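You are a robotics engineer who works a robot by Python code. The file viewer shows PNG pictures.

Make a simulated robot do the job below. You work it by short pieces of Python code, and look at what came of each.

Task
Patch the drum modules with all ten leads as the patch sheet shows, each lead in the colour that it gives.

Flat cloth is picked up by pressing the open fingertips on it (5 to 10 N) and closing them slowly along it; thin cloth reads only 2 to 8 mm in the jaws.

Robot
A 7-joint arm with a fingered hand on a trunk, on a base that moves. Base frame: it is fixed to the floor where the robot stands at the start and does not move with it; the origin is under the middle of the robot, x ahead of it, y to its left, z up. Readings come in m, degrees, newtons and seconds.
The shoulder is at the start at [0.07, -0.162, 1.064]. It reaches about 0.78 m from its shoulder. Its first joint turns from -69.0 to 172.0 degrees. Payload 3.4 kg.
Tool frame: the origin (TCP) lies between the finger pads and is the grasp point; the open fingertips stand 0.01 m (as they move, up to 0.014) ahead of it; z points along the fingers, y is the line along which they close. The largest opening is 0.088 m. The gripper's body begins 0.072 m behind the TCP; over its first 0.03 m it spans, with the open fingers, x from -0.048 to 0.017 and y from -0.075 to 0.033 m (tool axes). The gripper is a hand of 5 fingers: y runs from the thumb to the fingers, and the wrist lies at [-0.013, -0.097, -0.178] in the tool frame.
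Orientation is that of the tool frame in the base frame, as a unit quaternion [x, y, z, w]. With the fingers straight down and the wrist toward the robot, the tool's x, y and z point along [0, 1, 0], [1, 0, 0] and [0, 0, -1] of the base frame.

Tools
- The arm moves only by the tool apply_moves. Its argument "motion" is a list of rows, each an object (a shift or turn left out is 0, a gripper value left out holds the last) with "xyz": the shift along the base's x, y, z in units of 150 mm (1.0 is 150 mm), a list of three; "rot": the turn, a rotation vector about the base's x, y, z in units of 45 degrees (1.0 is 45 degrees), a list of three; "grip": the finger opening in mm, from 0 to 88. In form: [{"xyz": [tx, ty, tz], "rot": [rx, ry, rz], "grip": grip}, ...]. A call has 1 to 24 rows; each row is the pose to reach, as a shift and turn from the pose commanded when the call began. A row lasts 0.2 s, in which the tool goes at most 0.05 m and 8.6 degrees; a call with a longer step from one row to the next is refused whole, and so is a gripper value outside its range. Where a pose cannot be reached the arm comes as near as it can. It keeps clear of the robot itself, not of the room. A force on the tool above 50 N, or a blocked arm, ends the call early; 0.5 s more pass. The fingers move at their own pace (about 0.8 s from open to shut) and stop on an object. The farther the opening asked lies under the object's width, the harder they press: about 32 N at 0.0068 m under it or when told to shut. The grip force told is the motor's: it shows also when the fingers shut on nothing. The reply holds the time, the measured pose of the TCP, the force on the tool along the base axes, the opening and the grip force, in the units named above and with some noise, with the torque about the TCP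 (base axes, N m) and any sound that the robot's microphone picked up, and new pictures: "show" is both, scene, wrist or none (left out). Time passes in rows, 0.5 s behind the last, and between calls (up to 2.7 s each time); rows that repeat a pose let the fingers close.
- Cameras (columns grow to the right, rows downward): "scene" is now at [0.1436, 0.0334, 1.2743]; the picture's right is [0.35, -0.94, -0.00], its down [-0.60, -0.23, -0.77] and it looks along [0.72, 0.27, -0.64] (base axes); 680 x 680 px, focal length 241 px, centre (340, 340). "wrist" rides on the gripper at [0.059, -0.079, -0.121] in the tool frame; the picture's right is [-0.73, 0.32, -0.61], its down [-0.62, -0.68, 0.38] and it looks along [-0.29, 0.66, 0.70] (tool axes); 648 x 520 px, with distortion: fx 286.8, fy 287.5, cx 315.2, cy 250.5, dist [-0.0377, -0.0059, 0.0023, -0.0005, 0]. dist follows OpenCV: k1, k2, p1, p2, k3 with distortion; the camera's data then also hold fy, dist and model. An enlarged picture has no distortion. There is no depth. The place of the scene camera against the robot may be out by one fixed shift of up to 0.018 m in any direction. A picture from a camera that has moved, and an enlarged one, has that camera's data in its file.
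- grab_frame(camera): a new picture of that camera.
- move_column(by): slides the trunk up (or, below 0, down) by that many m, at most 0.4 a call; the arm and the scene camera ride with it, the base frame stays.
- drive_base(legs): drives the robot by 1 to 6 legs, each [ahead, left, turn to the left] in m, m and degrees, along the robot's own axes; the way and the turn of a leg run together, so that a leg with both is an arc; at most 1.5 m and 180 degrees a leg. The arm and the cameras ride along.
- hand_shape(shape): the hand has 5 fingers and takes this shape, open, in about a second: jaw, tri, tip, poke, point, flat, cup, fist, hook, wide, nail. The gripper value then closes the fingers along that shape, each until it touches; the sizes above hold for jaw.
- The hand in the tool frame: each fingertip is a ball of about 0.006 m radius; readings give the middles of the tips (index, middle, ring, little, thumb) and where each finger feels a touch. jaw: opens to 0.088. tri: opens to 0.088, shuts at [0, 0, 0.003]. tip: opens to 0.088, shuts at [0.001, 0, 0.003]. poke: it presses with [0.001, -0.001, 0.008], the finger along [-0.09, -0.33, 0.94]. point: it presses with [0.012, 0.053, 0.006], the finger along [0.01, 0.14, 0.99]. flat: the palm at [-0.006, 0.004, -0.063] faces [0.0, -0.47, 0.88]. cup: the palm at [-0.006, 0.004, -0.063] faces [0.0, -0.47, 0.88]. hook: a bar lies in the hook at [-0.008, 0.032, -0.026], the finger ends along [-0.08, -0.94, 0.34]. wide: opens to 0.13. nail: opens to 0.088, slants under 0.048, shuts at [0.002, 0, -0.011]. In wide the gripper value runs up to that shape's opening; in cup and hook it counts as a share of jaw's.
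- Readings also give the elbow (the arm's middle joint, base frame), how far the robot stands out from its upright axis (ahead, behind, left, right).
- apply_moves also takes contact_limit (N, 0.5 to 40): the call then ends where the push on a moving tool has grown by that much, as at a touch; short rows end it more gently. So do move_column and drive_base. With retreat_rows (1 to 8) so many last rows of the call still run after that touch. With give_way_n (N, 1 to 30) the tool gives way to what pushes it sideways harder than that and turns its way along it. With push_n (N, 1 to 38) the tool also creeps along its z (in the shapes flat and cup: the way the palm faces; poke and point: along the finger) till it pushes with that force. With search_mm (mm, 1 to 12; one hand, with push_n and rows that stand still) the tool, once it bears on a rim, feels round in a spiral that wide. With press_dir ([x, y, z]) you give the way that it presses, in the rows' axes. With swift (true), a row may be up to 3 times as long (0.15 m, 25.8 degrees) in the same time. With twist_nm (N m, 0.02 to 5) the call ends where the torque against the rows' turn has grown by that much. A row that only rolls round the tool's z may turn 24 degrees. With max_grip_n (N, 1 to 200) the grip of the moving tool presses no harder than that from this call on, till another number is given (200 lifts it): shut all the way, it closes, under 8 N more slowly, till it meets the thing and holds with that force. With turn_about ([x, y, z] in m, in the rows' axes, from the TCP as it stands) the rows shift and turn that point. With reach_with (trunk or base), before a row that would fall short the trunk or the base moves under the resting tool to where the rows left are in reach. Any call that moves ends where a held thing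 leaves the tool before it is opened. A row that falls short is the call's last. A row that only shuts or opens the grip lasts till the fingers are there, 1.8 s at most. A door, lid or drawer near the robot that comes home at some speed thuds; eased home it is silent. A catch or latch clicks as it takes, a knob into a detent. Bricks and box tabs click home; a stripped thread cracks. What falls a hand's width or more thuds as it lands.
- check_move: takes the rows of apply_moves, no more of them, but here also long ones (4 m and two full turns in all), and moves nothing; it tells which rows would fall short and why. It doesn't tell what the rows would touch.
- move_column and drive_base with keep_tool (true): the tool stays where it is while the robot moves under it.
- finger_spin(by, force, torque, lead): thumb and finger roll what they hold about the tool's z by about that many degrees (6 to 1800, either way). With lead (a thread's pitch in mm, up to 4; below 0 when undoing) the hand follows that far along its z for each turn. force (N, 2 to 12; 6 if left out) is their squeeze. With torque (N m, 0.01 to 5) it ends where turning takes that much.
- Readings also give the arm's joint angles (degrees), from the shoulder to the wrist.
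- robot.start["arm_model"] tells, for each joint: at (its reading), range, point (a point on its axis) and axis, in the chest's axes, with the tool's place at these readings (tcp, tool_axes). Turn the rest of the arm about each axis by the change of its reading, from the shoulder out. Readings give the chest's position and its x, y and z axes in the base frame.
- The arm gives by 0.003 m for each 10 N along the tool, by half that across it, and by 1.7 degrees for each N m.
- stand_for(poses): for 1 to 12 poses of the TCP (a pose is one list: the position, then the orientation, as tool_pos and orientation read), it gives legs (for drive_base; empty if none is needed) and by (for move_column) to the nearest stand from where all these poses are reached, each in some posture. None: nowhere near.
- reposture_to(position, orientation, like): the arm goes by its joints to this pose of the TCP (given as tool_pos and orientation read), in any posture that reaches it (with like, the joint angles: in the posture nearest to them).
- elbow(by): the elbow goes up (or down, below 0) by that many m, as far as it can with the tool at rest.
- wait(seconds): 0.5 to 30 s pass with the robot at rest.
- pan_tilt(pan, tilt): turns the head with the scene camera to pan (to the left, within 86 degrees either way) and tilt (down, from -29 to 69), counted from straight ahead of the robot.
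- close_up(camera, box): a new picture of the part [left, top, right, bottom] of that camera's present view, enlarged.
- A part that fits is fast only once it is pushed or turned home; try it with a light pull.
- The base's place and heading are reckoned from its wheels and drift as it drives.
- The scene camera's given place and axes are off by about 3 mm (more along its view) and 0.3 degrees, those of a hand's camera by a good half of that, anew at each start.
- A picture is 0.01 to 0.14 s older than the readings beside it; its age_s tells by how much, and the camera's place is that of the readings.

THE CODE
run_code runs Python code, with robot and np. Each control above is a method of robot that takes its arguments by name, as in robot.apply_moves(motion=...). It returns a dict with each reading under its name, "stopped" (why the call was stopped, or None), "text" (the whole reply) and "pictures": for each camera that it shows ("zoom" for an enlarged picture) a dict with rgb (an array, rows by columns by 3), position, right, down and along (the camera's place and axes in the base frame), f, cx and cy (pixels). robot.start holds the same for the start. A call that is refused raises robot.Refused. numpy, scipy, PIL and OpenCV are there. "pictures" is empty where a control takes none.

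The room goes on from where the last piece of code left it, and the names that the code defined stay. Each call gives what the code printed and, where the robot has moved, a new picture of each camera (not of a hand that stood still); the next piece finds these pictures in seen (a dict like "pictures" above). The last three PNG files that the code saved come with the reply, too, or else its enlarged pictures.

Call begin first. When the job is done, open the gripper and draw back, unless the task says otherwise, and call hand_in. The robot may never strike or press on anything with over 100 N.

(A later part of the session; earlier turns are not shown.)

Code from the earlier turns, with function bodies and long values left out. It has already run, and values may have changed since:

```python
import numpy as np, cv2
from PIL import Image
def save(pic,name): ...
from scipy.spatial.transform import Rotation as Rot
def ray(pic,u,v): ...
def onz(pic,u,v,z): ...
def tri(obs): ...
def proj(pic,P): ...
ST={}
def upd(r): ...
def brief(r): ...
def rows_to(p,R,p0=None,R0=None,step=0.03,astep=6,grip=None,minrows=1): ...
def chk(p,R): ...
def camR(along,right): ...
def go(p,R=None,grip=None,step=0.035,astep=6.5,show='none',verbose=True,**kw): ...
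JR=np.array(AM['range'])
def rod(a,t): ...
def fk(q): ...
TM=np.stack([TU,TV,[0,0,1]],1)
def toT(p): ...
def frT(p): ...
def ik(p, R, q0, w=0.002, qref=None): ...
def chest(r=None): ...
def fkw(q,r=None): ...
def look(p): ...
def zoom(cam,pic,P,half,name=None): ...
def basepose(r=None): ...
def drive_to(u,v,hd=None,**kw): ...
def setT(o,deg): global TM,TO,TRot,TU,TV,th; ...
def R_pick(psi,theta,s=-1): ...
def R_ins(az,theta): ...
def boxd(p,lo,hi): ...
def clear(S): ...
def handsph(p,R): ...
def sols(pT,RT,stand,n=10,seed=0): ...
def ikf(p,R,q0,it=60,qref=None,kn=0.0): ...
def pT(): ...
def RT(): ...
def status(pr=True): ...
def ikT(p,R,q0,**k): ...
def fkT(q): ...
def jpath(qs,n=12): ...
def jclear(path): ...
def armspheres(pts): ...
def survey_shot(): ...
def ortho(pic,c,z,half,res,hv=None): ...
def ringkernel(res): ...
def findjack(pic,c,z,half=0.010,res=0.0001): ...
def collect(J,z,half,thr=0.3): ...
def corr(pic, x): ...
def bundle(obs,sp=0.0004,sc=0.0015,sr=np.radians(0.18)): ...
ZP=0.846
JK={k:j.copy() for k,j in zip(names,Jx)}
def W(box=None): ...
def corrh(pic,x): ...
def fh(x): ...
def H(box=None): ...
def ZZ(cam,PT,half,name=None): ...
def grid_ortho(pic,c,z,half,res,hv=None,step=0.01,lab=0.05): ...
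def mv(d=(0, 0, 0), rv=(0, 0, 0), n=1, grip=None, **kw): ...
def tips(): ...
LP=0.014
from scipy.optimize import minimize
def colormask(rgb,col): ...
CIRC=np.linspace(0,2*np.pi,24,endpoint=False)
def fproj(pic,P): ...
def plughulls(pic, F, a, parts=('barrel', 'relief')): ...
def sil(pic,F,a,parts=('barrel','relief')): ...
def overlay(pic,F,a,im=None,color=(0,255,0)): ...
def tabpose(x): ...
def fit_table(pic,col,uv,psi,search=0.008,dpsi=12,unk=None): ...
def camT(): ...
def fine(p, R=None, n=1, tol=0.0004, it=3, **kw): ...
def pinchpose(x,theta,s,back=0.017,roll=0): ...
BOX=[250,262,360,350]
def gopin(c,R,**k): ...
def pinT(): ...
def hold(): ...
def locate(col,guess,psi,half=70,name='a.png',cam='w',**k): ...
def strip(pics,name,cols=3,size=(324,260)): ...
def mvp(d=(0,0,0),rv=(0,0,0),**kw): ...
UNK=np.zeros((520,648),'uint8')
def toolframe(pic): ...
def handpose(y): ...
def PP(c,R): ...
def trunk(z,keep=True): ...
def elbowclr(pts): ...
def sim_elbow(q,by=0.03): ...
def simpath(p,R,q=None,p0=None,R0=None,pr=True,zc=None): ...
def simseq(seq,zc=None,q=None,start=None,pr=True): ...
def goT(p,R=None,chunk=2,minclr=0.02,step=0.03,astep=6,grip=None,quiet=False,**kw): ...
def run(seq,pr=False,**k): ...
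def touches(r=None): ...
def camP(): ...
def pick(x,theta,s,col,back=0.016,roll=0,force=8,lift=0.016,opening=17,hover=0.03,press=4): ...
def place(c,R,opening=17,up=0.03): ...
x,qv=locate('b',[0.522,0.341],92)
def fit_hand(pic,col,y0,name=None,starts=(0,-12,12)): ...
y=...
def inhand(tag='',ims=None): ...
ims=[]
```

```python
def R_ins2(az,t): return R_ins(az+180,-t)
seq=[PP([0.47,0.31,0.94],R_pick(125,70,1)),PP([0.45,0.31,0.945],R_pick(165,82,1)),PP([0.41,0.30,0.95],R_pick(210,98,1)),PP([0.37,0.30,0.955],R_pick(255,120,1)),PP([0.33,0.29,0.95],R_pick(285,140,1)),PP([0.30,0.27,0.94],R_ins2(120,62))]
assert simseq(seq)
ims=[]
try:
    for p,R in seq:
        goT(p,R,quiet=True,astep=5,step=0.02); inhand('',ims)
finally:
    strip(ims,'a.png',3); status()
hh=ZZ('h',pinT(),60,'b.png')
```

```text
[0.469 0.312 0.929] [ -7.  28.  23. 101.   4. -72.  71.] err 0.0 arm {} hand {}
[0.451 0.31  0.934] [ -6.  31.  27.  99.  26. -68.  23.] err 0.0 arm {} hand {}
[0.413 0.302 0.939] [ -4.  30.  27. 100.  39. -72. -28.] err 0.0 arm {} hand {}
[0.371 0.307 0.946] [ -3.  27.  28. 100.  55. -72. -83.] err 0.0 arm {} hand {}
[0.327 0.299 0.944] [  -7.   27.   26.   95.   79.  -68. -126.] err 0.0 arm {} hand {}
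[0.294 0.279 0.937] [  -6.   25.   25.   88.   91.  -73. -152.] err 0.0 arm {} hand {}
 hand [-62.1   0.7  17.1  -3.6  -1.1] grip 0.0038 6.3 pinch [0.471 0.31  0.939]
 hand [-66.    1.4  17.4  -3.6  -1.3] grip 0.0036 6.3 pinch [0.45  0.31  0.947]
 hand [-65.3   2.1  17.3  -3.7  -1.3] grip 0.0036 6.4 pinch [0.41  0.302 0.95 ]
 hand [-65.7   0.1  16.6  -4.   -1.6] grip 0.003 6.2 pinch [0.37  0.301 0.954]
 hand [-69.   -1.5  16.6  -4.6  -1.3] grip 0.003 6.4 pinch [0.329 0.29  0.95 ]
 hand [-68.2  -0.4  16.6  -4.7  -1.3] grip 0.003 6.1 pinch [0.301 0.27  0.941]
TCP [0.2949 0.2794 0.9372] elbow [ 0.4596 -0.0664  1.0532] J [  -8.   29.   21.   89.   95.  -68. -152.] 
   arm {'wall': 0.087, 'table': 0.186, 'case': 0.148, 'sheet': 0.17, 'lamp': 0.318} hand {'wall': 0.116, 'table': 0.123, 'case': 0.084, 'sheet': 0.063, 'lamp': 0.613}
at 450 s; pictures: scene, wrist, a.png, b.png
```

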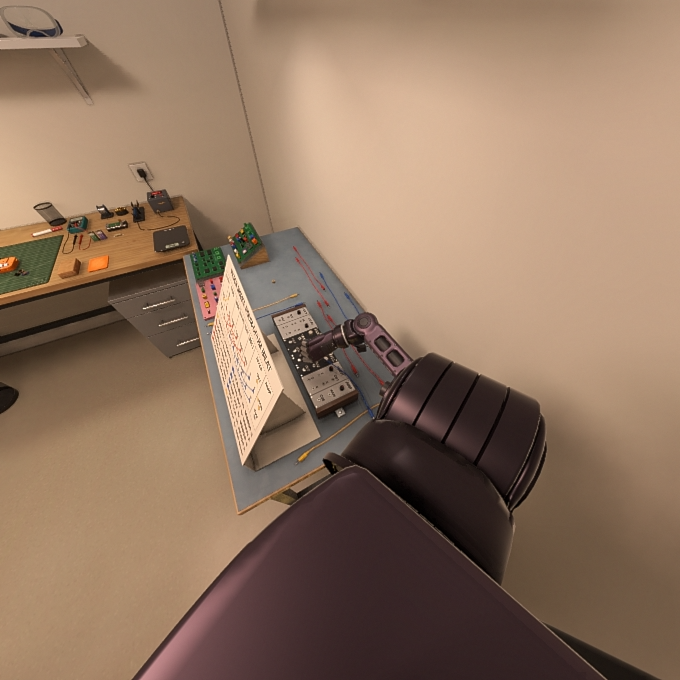

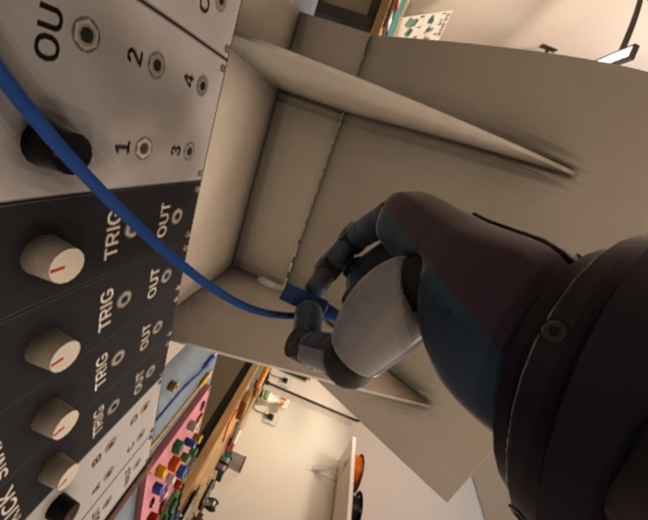

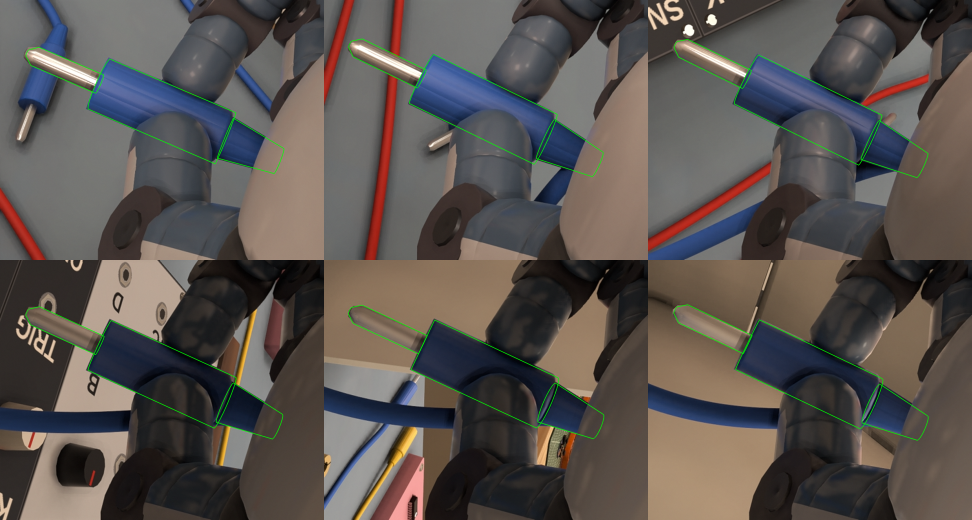

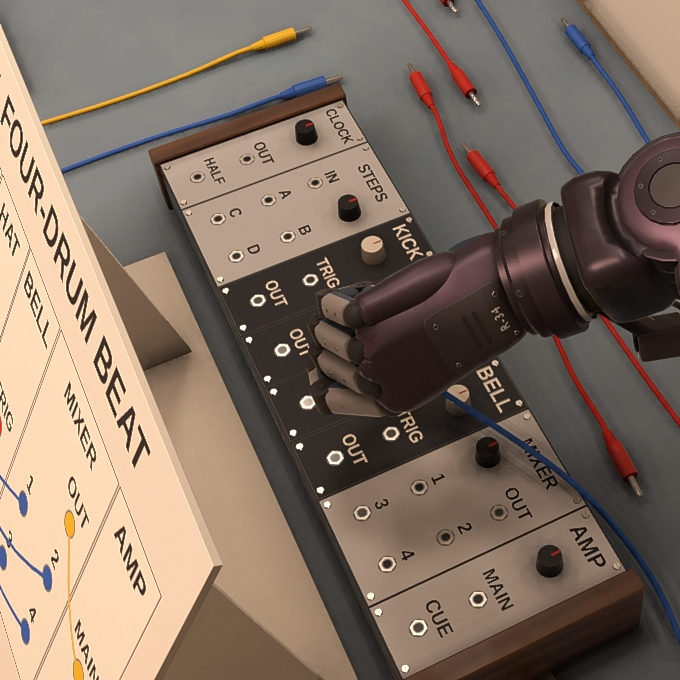

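```python
def inspose(j,az,h,y=None,tilt=0):
    # tool pose with the plug vertical, tip h over the jack
    y=ST['y'] if y is None else y; F,a=handpose(y)
    R=R_ins2(az,abs(y[0])) if y[0]<0 else R_ins(az,y[0])
    aw=R.apply(a); ax=np.cross(aw,[0,0,-1.]); R=Rot.from_rotvec(ax)*R
    if tilt: R=Rot.from_rotvec(R.apply([0,1,0])*tilt*np.sign(y[0]),degrees=True)*R
    tip=np.array([j[0],j[1],ZP+h]); return tip-R.apply(F+a*LP),R
def tipnow():
    pc,Rc=camT(); F,a=handpose(ST['y']); return pc+Rc.apply(F+a*LP),Rc.apply(a)
def jackview(k,name='j.png',half=40):
    tp,_=tipnow(); z=ZZ('w',tp+[0,0,0.004],half); pt,Rt=toolframe(z); F,a=handpose(ST['y'])
    im=overlay(z,pt+Rt.apply(F),Rt.apply(a))
    for rr,c in ((0.0018,(255,0,0)),(0.004,(255,255,0))):
        P_=np.array([frT([JK[k][0]+rr*np.cos(t),JK[k][1]+rr*np.sin(t),ZP]) for t in CIRC]); cv2.polylines(im,[np.round(fproj(z,P_)*16).astype('int32')],True,c,1,cv2.LINE_AA,4)
    Image.fromarray(np.hstack([z['rgb'],im])).save(name); return z
p,R=inspose(JK['3'],122,0.025); print(p,clear(handsph(*inspose(JK['3'],122,-0.014))))
assert simseq([(p,R),inspose(JK['3'],122,-0.016)])
goT(p,R,step=0.015,contact_limit=3); inhand()
p,R=inspose(JK['3'],122,0.005); fine(p,R,contact_limit=2); inhand(); tp,aw=tipnow(); print((tp-[*JK['3'],ZP])*1000,aw)
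z=jackview('3')
```

```text
[0.2783 0.2304 0.8993] {'wall': 0.124, 'table': 0.031, 'case': 0.006, 'sheet': 0.047, 'lamp': 0.707}
[0.278 0.23  0.899] [ -14.   21.   23.   87.   99.  -69. -168.] err 0.0 arm {} hand {}
[0.278 0.23  0.858] [ -10.   10.   34.   77.   86.  -80. -172.] err 0.0384 arm {'case': 0.044} hand {'table': 0.029, 'case': 0.005}
Traceback (most recent call last):
  File "code75", line 18, in <module>
    assert simseq([(p,R),inspose(JK['3'],122,-0.016)])
           ~~~~~~^^^^^^^^^^^^^^^^^^^^^^^^^^^^^^^^^^^^^
AssertionError
at 450 s; pictures: none, as the robot has not moved
```

```python
def sweep(p,R,stand,q0):
    u,v,h,zc=stand; C=Rot.from_euler('z',h,degrees=True).as_matrix(); c=np.array([u,v,zc])
    P_=C.T@(np.array(p)-c); R_=C.T@R.as_matrix()
    global JR
    J0_=JR.copy(); JR=np.array([[-300,300]]*7,float); out=[]
    try:
        q,e,ea=ikf(P_,R_,q0)
        if e>0.001: return None
        for sg in (1,-1):
            qq=q.copy(); prev=None
            for i in range(22):
                _,_,pts,ax=fk(qq); n=np.linalg.svd(np.vstack([np.cross(ax,P_-pts).T,ax.T]))[2][-1]
                if prev is None: n=n*sg*np.sign(n[2])
                elif n@prev<0: n=-n
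                prev=n; cl=clear(armspheres(pts@C.T+c)); m=np.min(np.minimum(qq-J0_[:,0],J0_[:,1]-qq))
                out.append((min(m,(min(cl.values())-0.02)*400),qq.copy(),min(cl,key=cl.get),min(cl.values()),(pts@C.T+c)[3]))
                qq,_,_=ikf(P_,R_,qq+n*7,it=4)
    finally: JR=J0_
    return max(out,key=lambda o:o[0])
(u0,v0),h0=basepose(); qn=np.array(ST['r']['joint angles']); print(u0,v0,h0)
for k in ('3','KO','C','MAIN'):
  for az in (105,122):
    p,R=inspose(JK[k],az,-0.008)
    for st in [(u0,v0,h0,z) for z in (1.1,1.2,1.3)]+([(u0,v0-0.12,h0,1.1),(u0,v0-0.12,h0,1.2)] if k in('3','MAIN') else []):
        o=sweep(p,R,st,qn)
        if o: print(k,az,round(st[1],2),st[3],'margin',round(o[0]),o[1].round(),o[2],o[3],o[4].round(2))
```

```text
0.189700958650519 -0.24782341806221697 113.5
3 105 -0.25 1.1 margin 8 [ -25.   31.   30.  131.   80.  -51. -112.] table 0.039 [ 0.5  -0.13  0.86]
3 105 -0.25 1.2 margin 15 [ -23.   18.   26.  115.   85.  -52. -138.] case 0.058 [ 0.44 -0.16  0.92]
3 105 -0.25 1.3 margin 8 [ -17.    9.   28.   93.   90.  -57. -164.] case 0.058 [ 0.39 -0.15  1.  ]
3 105 -0.37 1.1 margin 12 [  -2.   42.   15.  106.   86.  -48. -117.] wall 0.051 [ 0.5  -0.14  0.87]
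3 105 -0.37 1.2 margin 15 [  -0.   26.   20.   91.   86.  -55. -141.] case 0.058 [ 0.43 -0.16  0.93]
3 122 -0.25 1.1 margin 5 [ -20.   37.   30.  120.  101.  -63. -131.] table 0.032 [ 0.51 -0.1   0.87]
3 122 -0.25 1.2 margin 17 [ -19.   29.   24.  105.  102.  -63. -151.] case 0.062 [ 0.48 -0.11  0.94]
3 122 -0.25 1.3 margin 2 [ -10.   15.   29.   83.   93.  -76. -170.] case 0.062 [ 0.41 -0.11  1.01]
3 122 -0.37 1.1 margin 13 [   6.   45.   13.   92.  105.  -64. -138.] table 0.052 [ 0.49 -0.11  0.89]
3 122 -0.37 1.2 margin 15 [   6.   37.   10.   76.  106.  -65. -157.] case 0.062 [ 0.46 -0.12  0.96]
KO 105 -0.25 1.1 margin 6 [   6.   49.    4.   95.   94.  -41. -122.] table 0.036 [0.5  0.02 0.9 ]
KO 105 -0.25 1.2 margin 13 [   6.   36.    6.   80.   98.  -45. -145.] case 0.053 [0.46 0.   0.96]
KO 105 -0.25 1.3 margin 0 [  15.   20.   24.   54.   89.  -60. -172.] case 0.053 [0.38 0.02 1.03]
KO 122 -0.25 1.1 margin 13 [  16.   50.   -0.   80.  113.  -61. -145.] wall 0.052 [0.5  0.05 0.92]
KO 122 -0.25 1.2 margin 11 [  17.   38.    5.   63.  106.  -68. -161.] case 0.061 [0.44 0.05 0.98]
KO 122 -0.25 1.3 margin -25 [  37.   29.   21.   12.   87.  -79. -197.] case 0.061 [0.38 0.11 1.11]
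C 105 -0.25 1.1 margin 13 [  30.   55.  -23.   73.  116.  -37. -139.] case 0.053 [0.49 0.08 0.95]
C 105 -0.25 1.2 margin 13 [  27.   29.   13.   55.   89.  -58. -156.] case 0.053 [0.39 0.07 0.97]
C 122 -0.25 1.1 margin 14 [  42.   49.  -22.   50.  122.  -66. -158.] case 0.058 [0.45 0.12 0.96]
MAIN 105 -0.25 1.1 margin 5 [ -41.   22.   42.  139.   93.  -52. -124.] wall 0.046 [ 0.5  -0.22  0.88]
MAIN 105 -0.25 1.2 margin 22 [ -39.   15.   32.  122.   96.  -51. -148.] wall 0.083 [ 0.46 -0.23  0.96]
MAIN 105 -0.25 1.3 margin 3 [ -24.   -0.   41.  100.   90.  -70. -169.] table 0.098 [ 0.37 -0.21  1.01]
MAIN 105 -0.37 1.1 margin 19 [ -14.   29.   35.  119.   85.  -62. -120.] table 0.068 [ 0.47 -0.21  0.84]
MAIN 105 -0.37 1.2 margin 25 [ -16.   24.   28.  104.   91.  -56. -142.] wall 0.091 [ 0.46 -0.23  0.93]
MAIN 122 -0.25 1.1 margin 8 [ -34.   27.   45.  128.  107.  -70. -136.] wall 0.039 [ 0.51 -0.18  0.87]
MAIN 122 -0.25 1.2 margin 13 [ -35.   25.   32.  113.  107.  -66. -157.] wall 0.052 [ 0.49 -0.19  0.96]
MAIN 122 -0.25 1.3 margin -2 [ -23.   12.   35.   91.   97.  -79. -174.] wall 0.09 [ 0.42 -0.17  1.02]
MAIN 122 -0.37 1.1 margin 9 [ -10.   38.   32.  106.  103.  -72. -135.] wall 0.046 [ 0.5  -0.18  0.86]
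MAIN 122 -0.37 1.2 margin 12 [ -11.   34.   24.   92.  106.  -69. -155.] wall 0.061 [ 0.49 -0.19  0.95]
at 450 s; pictures: none, as the robot has not moved
```

```python
AZ=118
p,R=inspose(JK['3'],AZ,0.045); run([(p,R)],step=0.015)
trunk(1.21); inhand()
p,R=inspose(JK['3'],AZ,0.02)
assert simseq([(p,R),inspose(JK['3'],AZ,-0.016)])
goT(p,R,step=0.015,contact_limit=3); inhand()
p,R=inspose(JK['3'],AZ,0.005); fine(p,R,contact_limit=2); inhand(); tp,aw=tipnow(); print((tp-[*JK['3'],ZP])*1000,aw)
z=jackview('3')
```

```text
TCP [0.2794 0.2332 0.9177] elbow [ 0.4394 -0.1224  1.0385] J [ -16.   20.   24.   94.   97.  -65. -162.] 
   arm {'wall': 0.108, 'table': 0.152, 'case': 0.11, 'sheet': 0.176, 'lamp': 0.318} hand {'wall': 0.129, 'table': 0.089, 'case': 0.046, 'sheet': 0.046, 'lamp': 0.649}
TCP [0.2773 0.2347 0.9181] elbow [ 0.4763 -0.1178  0.9483] J [ -20.   27.   29.  115.   95.  -64. -138.] 
   arm {'wall': 0.071, 'table': 0.108, 'case': 0.105, 'sheet': 0.15, 'lamp': 0.424} hand {'wall': 0.131, 'table': 0.088, 'case': 0.044, 'sheet': 0.044, 'lamp': 0.65}
 hand [-67.4  -0.7  16.6  -4.6  -1.3] grip 0.003 6.5 pinch [0.283 0.225 0.92 ]
[0.279 0.231 0.894] [ -20.   25.   27.  111.   95.  -64. -143.] err 0.0 arm {} hand {'case': 0.024}
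[0.279 0.231 0.858] [ -19.   23.   25.  105.   96.  -64. -150.] err 0.0 arm {'case': 0.053} hand {'case': 0.0}
TCP [0.2807 0.2286 0.8945] elbow [ 0.4713 -0.1253  0.9455] J [ -20.   25.   28.  112.   95.  -64. -142.] 
   arm {'wall': 0.076, 'table': 0.1, 'case': 0.089, 'sheet': 0.15, 'lamp': 0.423} hand {'wall': 0.128, 'table': 0.067, 'case': 0.026, 'sheet': 0.048, 'lamp': 0.671}
 hand [-66.9  -0.2  16.5  -4.6  -1.4] grip 0.003 6.2 pinch [0.286 0.219 0.897]
 hand [-66.6  -0.3  16.5  -4.6  -1.4] grip 0.003 6.2 pinch [0.286 0.222 0.879]
[0.5045 0.66   2.7415] [-0.0038  0.0113 -0.9999]
at 459 s; pictures: scene, wrist, j.png
```

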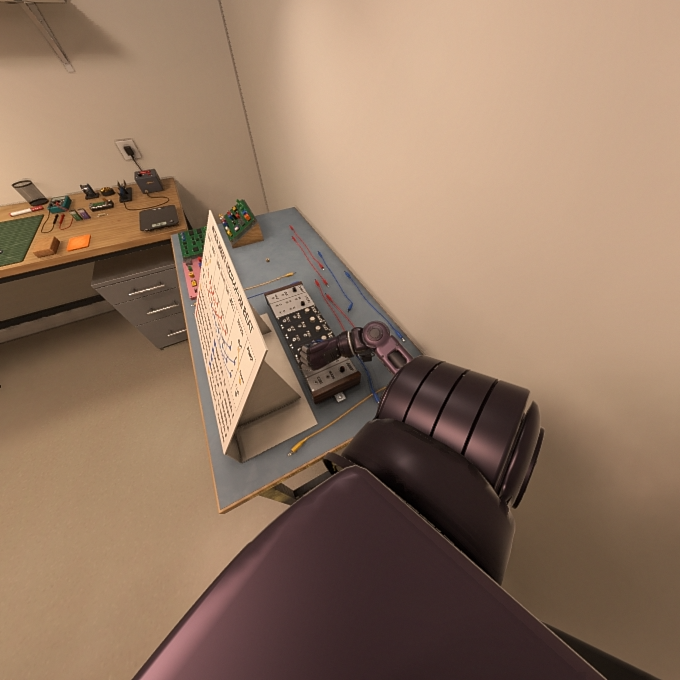

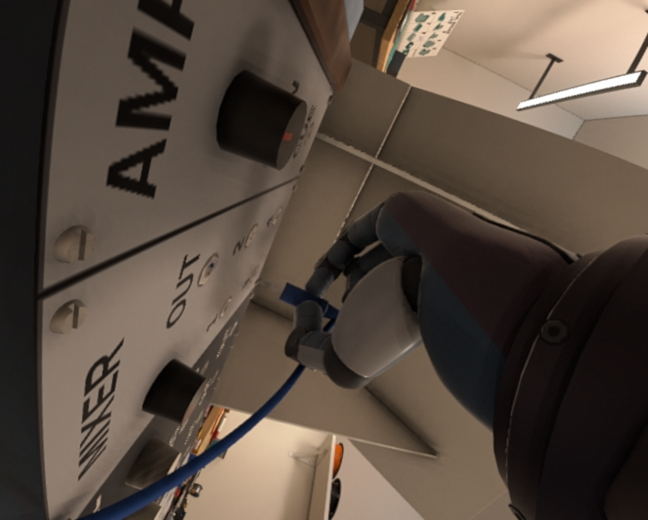

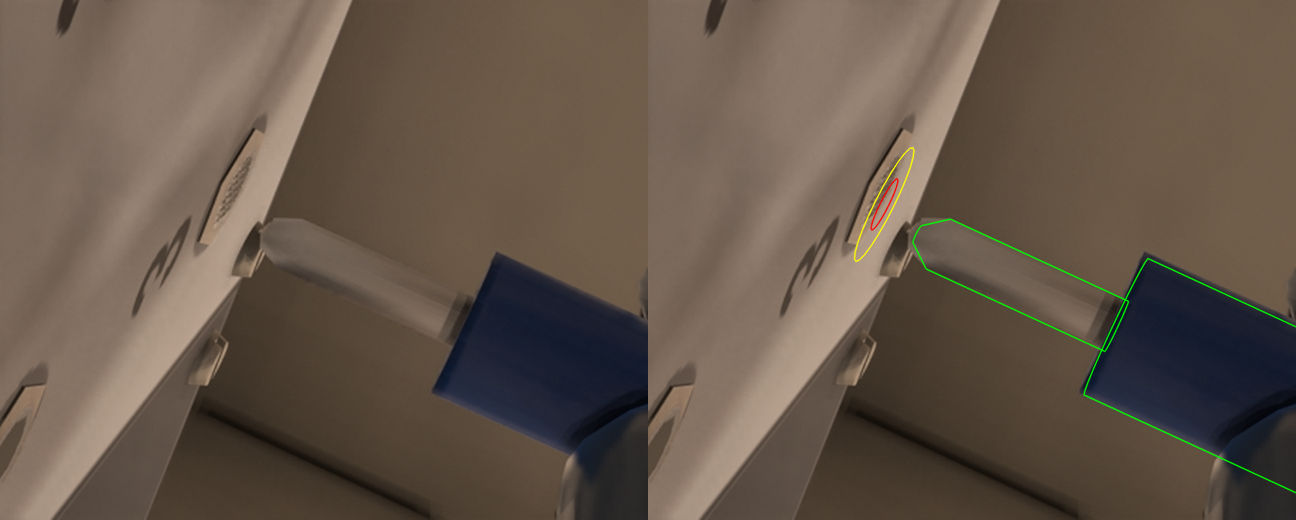

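```python
def lateral(z,uv):
    # offset of the jack (pixel uv) from the tip, at the tip's depth: (sideways vector in table axes, height)
    pt,Rt=toolframe(z); F,a=handpose(ST['y']); tip=pt+Rt.apply(F+a*LP)
    o,d=ray(z,*uv); P_=o+d*np.linalg.norm(tip-o); e=(P_-tip)@TM
    dv=d@TM; dv[2]=0; dv/=np.linalg.norm(dv); side=np.cross([0,0,1],dv)
    return float(e@side),side,dv,float(-e[2])
off,side,dv,hh_=lateral(z,(233,187)); print(off,side,dv,hh_)
r=mv(side*off,n=3); z=jackview('3','a.png')
```

```text
0.0017024915960919607 [-0.5073 -0.8618  0.    ] [-0.8618  0.5073  0.    ] 0.0033141695810104954
at 460 s; pictures: scene, wrist, a.png
```

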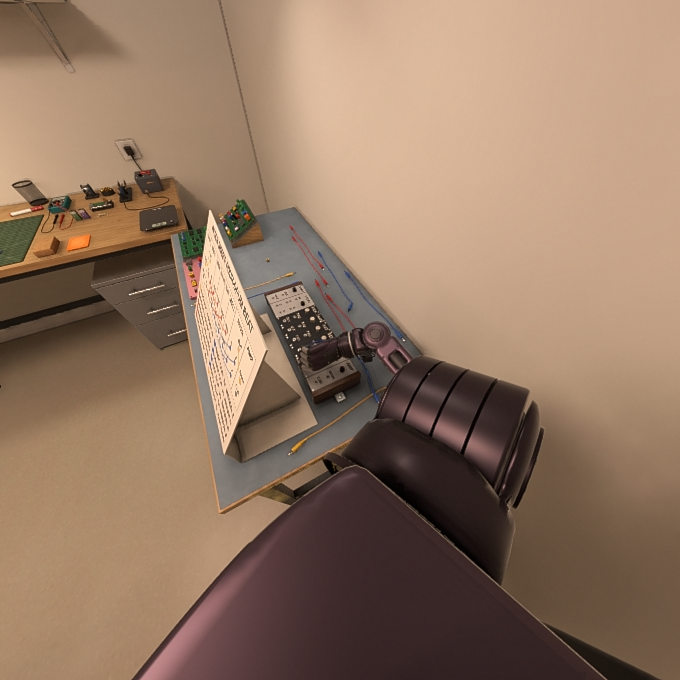

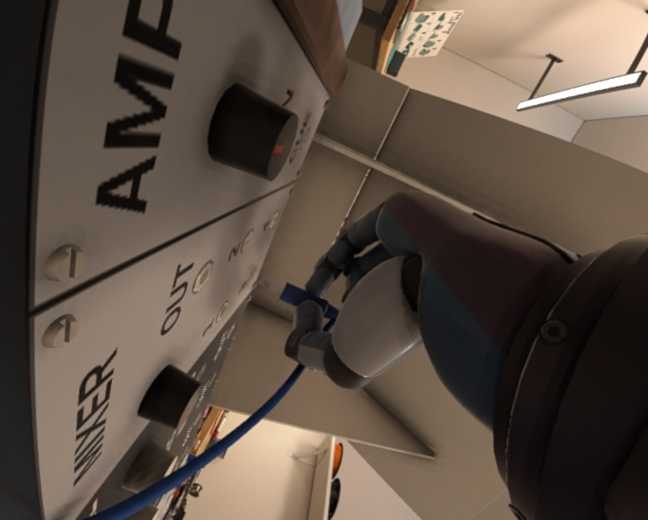

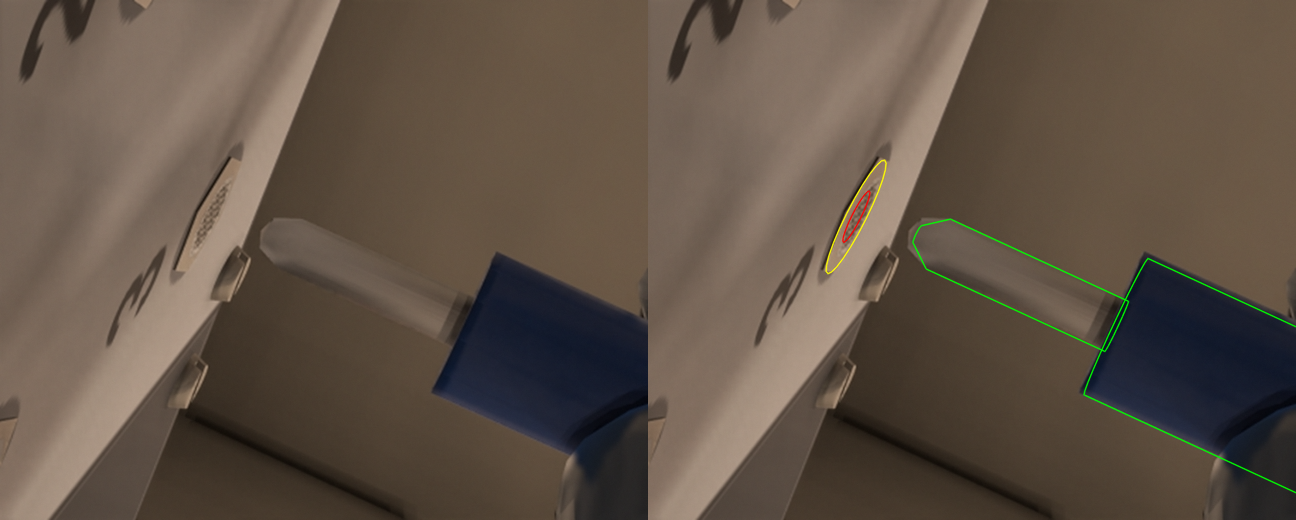

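```python
def avgtip(k,n=3):
    E=[]
    for i in range(n):
        for dz in (0.002,-0.002):
            mv([0,0,dz]); e=tipnow()[0]-[*JK[k],ZP]; E.append(e-[0,0,0.002*(dz>0)])
    E=np.array(E); print('tip err mean',(E.mean(0)*1000).round(2),'sd',(E.std(0)*1000).round(2)); return E.mean(0)
e=avgtip('3')
r=mv(-dv*(e@dv),n=2)
zs=[]
for i in range(4):
    r=mv([0,0,-0.002],n=6,contact_limit=2); brief(r); zs.append(W(BOX))
    if r['stopped']: break
inhand(); strip(zs,'a.png',2,(648,520))
```

```text
tip err mean [-0.14 -0.27  4.2 ] sd [0.54 0.64 0.27]
t 465.3 pos [0.6303, 0.1372, 0.8761] q [0.737, -0.388, -0.49, -0.258] F [-0.3, 0.3, -0.7] T [-0.04, -0.01, 0.01] grip 0.003 6.2 stop None J [-20.0, 24.2, 26.3, 109.1, 95.0, -63.4, -146.0]
  EXTRA ['touch: [[0.002, 0.0033, -0.0062], -, -, -, [0.0018, -0.0056, -0.0074]]', "joints allow a turn about the tool's z of: [90.0, -110.0]", 'stops so far: 1, the hardest at 54 N']
t 466.7 pos [0.6319, 0.1378, 0.8744] q [0.737, -0.388, -0.49, -0.258] F [0.5, 0.2, 0.3] T [0.02, 0.0, -0.01] grip 0.003 6.5 stop None J [-19.9, 24.2, 26.3, 108.8, 95.0, -63.4, -146.2]
  EXTRA ['touch: [[0.0017, 0.0029, -0.0073], -, -, -, [0.002, -0.006, -0.0075]]', "joints allow a turn about the tool's z of: [90.0, -110.0]", 'stops so far: 1, the hardest at 54 N']
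t 467.9 pos [0.6312, 0.1372, 0.8743] q [0.737, -0.388, -0.49, -0.258] F [0.3, -0.2, 2.1] T [-0.02, 0.0, 0.01] grip 0.0027 6.6 stop stopped in row 3: the force on the tool changed by as much as was asked; the commanded pose now lies on the row's line, as far along as the tool got J [-20.0, 24.0, 26.2, 108.7, 95.0, -63.4, -146.4]
  EXTRA ['touch: [[0.0023, 0.0029, -0.0067], -, -, -, [0.0009, -0.0064, -0.0066]]', "joints allow a turn about the tool's z of: [90.0, -110.0]", 'stops so far: 1, the hardest at 54 N', "stopped in row 3: the force on the tool changed by as much as was asked; the commanded pose now lies on the row's line, as far along as the tool got"]
 hand [-66.1  -1.9  15.9  -4.9  -1.4] grip 0.0027 6.6 pinch [0.285 0.22  0.877]
at 468 s; pictures: scene, wrist, a.png
```

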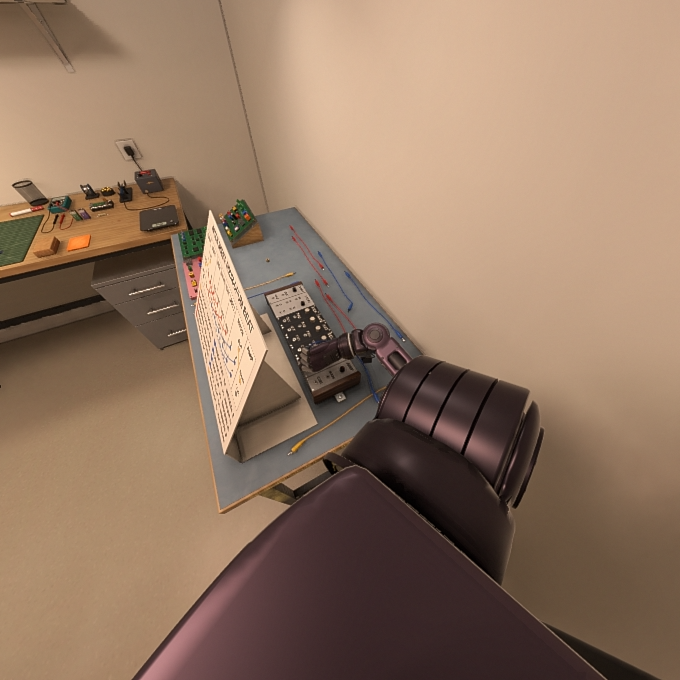

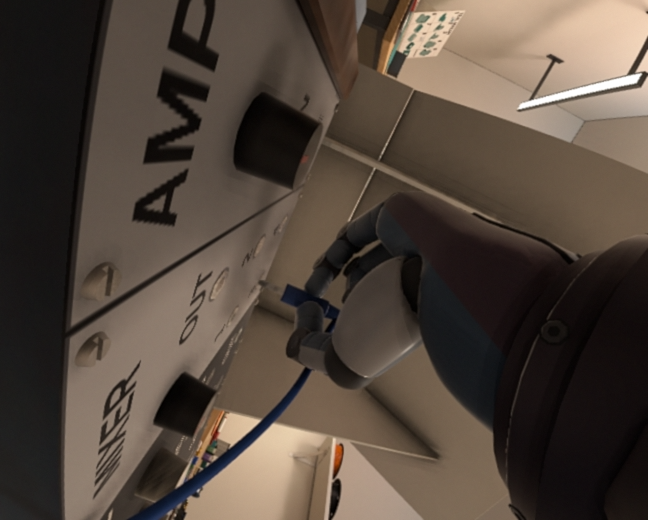

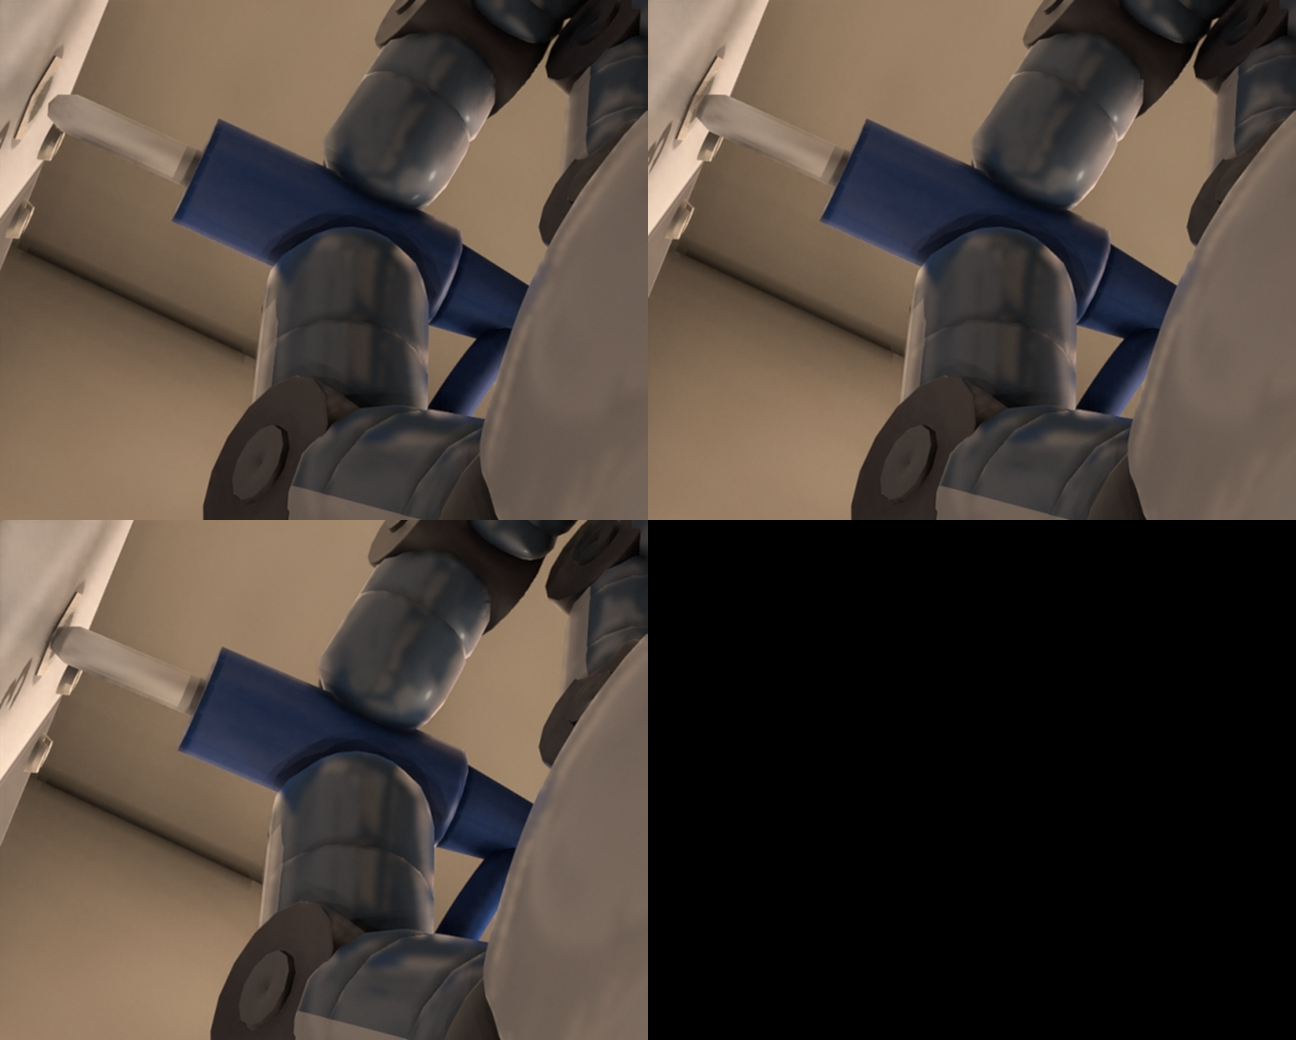

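```python
z=jackview('3','a.png',half=16)
print(tipnow()[0]-[*JK['3'],ZP])
hh=ZZ('h',tipnow()[0],30,'b.png')
```

```text
[ 0.0002 -0.001   0.0003]
at 468 s; pictures: a.png, b.png
```

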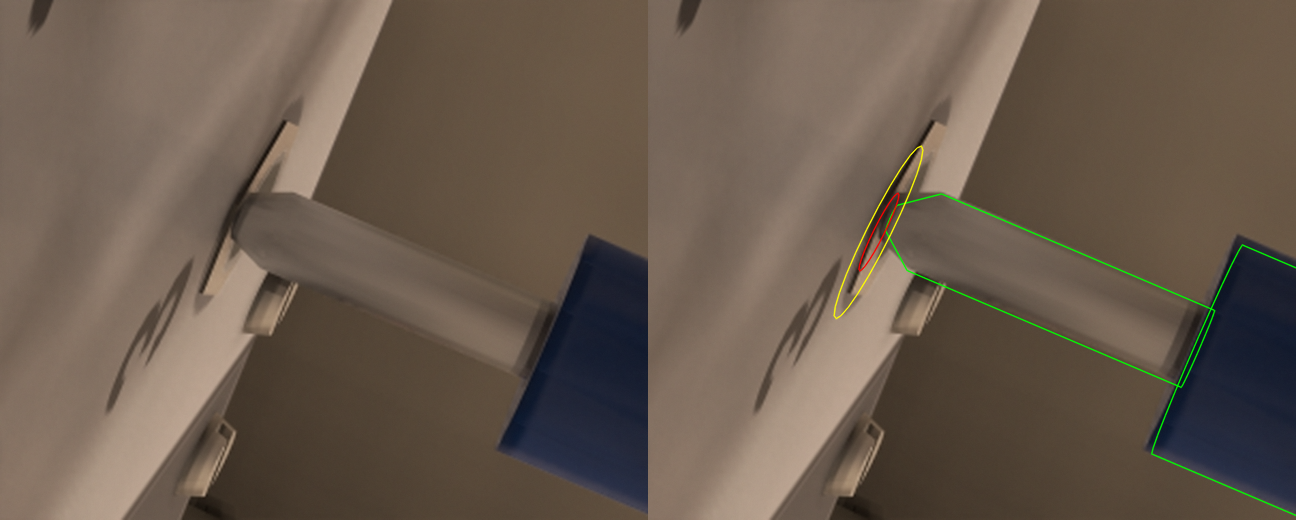

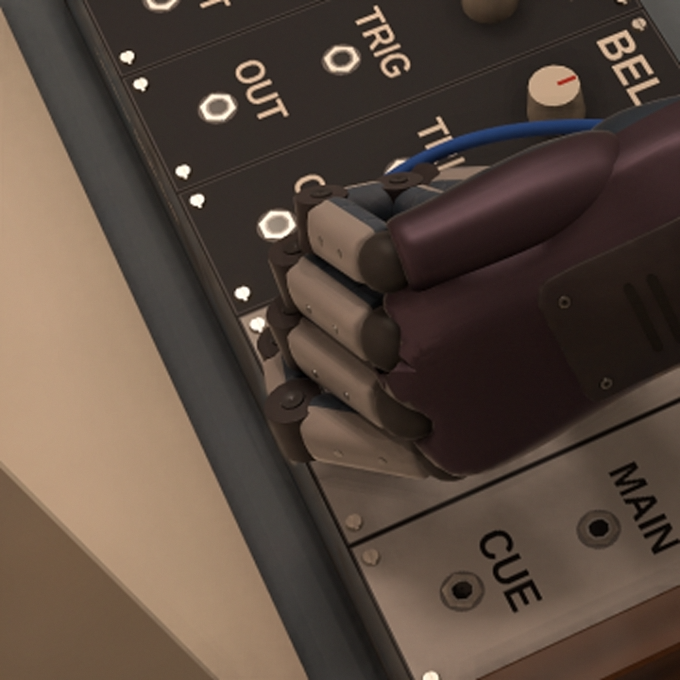

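```python
r=mv([0,0,0.0025],n=2); r=mv(dv*0.002,n=2); inhand(); z=jackview('3','a.png',half=16)
```

```text
hand [-64.9  -0.8  16.1  -5.6  -1.6] grip 0.0023 6.5 pinch [0.283 0.222 0.879]
at 469 s; pictures: scene, wrist, a.png
```

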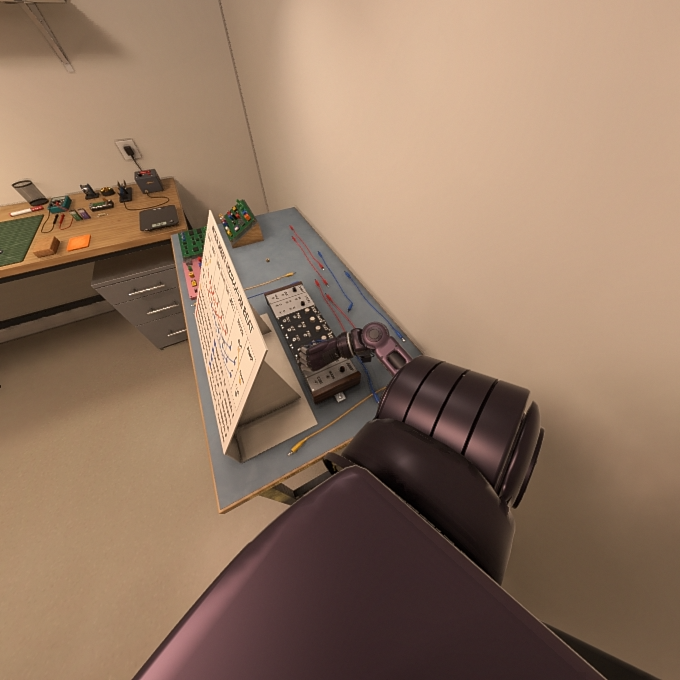

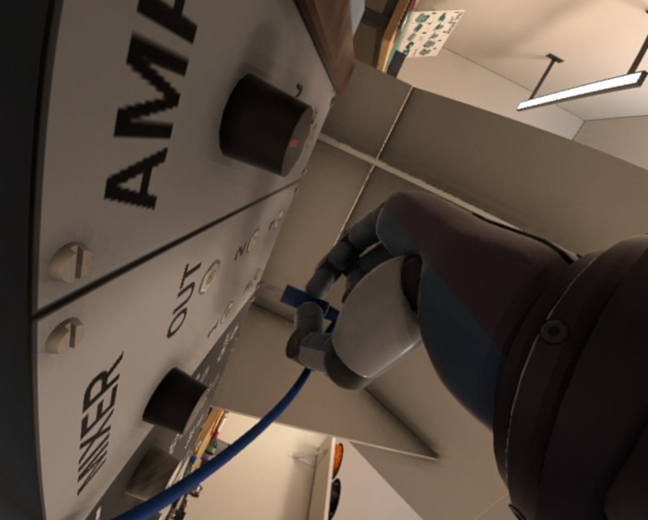

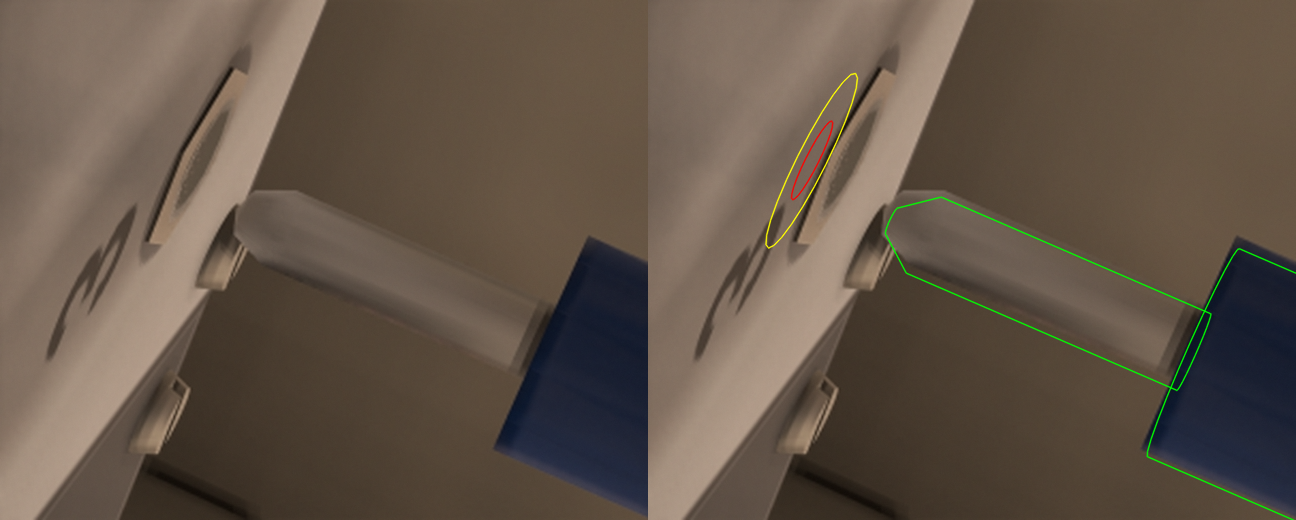

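```python
r=mv(side*0.0017,n=2); z=jackview('3','a.png',half=16)
zs=[]
for i in range(4):
    r=mv([0,0,-0.002],n=6,contact_limit=2); print(r['force'],r['grip_width'],r['stopped']); zs.append(W(BOX))
    if r['stopped']: break
inhand(); strip(zs,'b.png',2,(648,520))
```

```text
[0.4, -0.6, 0.0] 0.0023 None
[0.0, 0.0, 0.4] 0.0023 None
[-0.5, 0.0, 0.8] 0.0023 None
[0.3, 0.1, 1.5] 0.0017 None
 hand [-58.3   0.2  15.8  -6.3  -1.7] grip 0.0017 12.0 pinch [0.282 0.22  0.872]
at 476 s; pictures: scene, wrist, a.png, b.png
```

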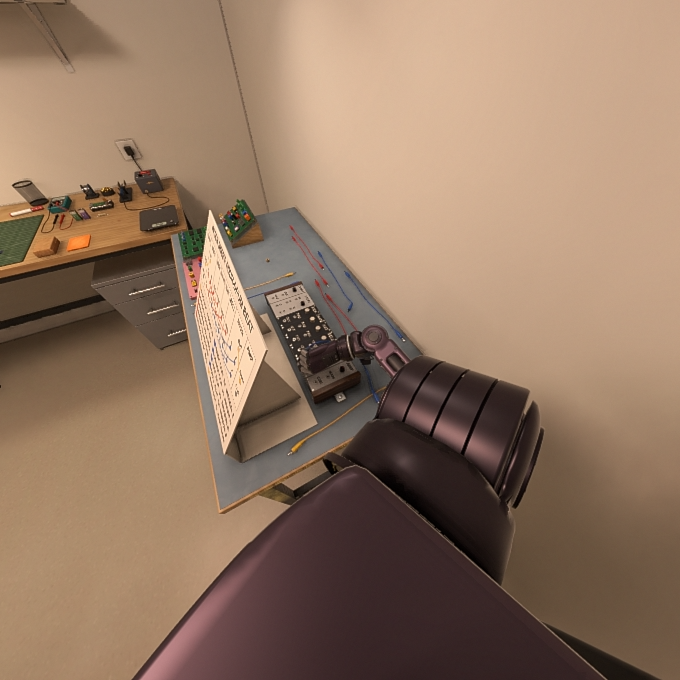

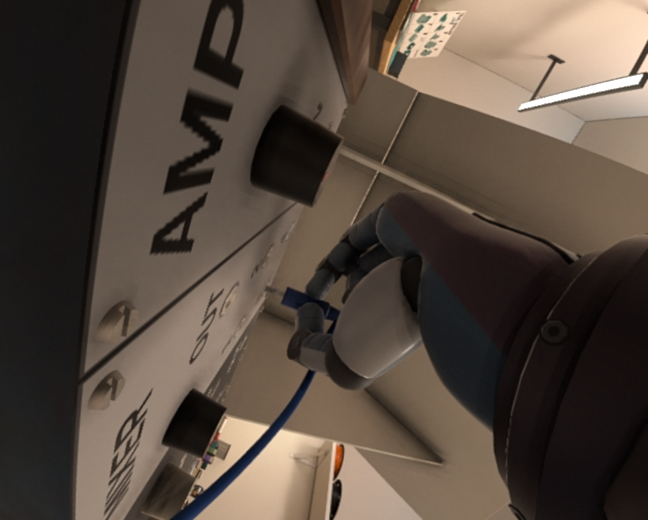

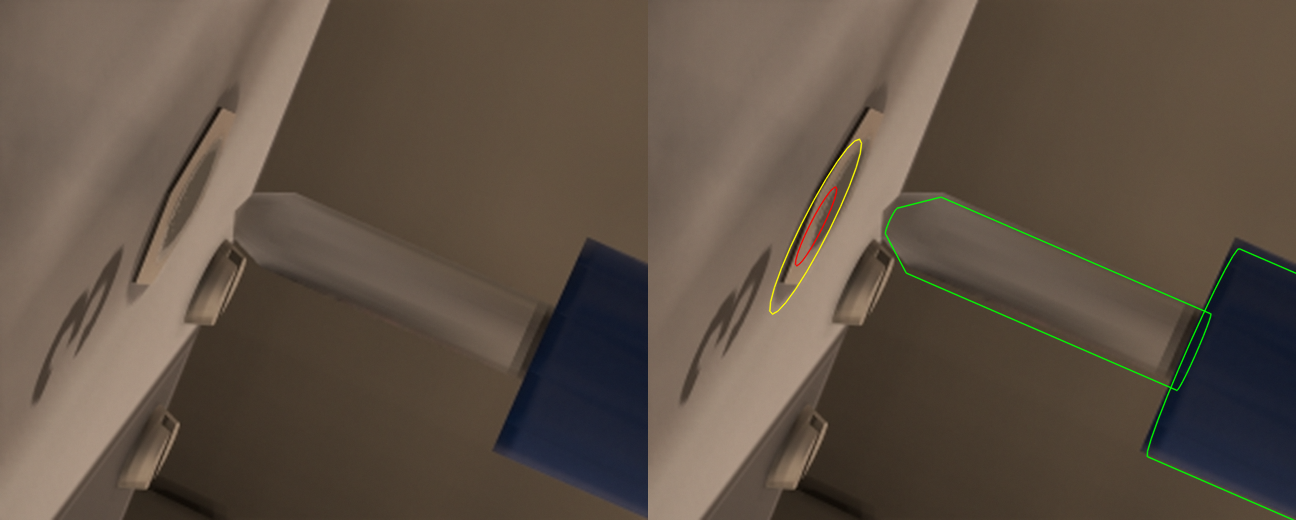

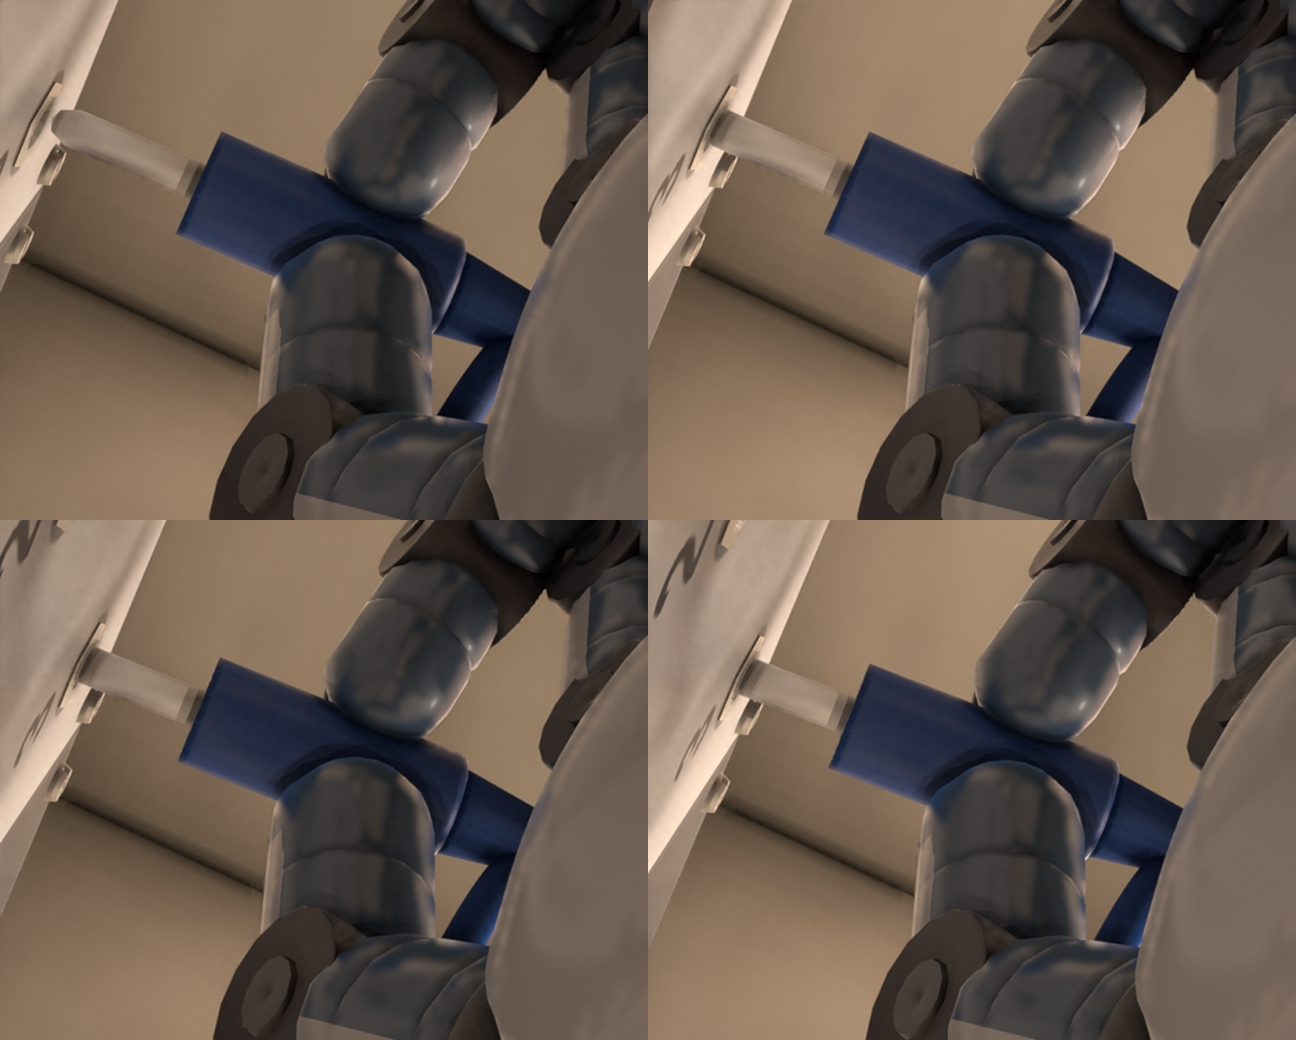

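```python
zs=[]
for i in range(6):
    r=mv([0,0,-0.002],n=4,contact_limit=4); ex=[l for l in r['text'].split('\n') if l.startswith(('heard','stopped'))]
    print(r['force'],r['grip_width'],r['grasp_force'],round(pinT()[2],4),ex); zs.append(W(BOX))
    if r['stopped'] or r['force'][2]>6: break
strip(zs,'b.png',3,(432,347))
```

```text
[-0.4, -0.8, 2.6] 0.0022 7.2 0.8704 []
[1.4, -0.7, 1.9] 0.002 12.0 0.8678 []
[2.1, -1.3, 1.9] 0.002 11.5 0.8667 []
[0.9, -0.3, 1.6] 0.0011 13.9 0.8657 ["stopped in row 4: the force on the tool changed by as much as was asked; the commanded pose now lies on the row's line, as far along as the tool got"]
at 482 s; pictures: scene, wrist, b.png
```

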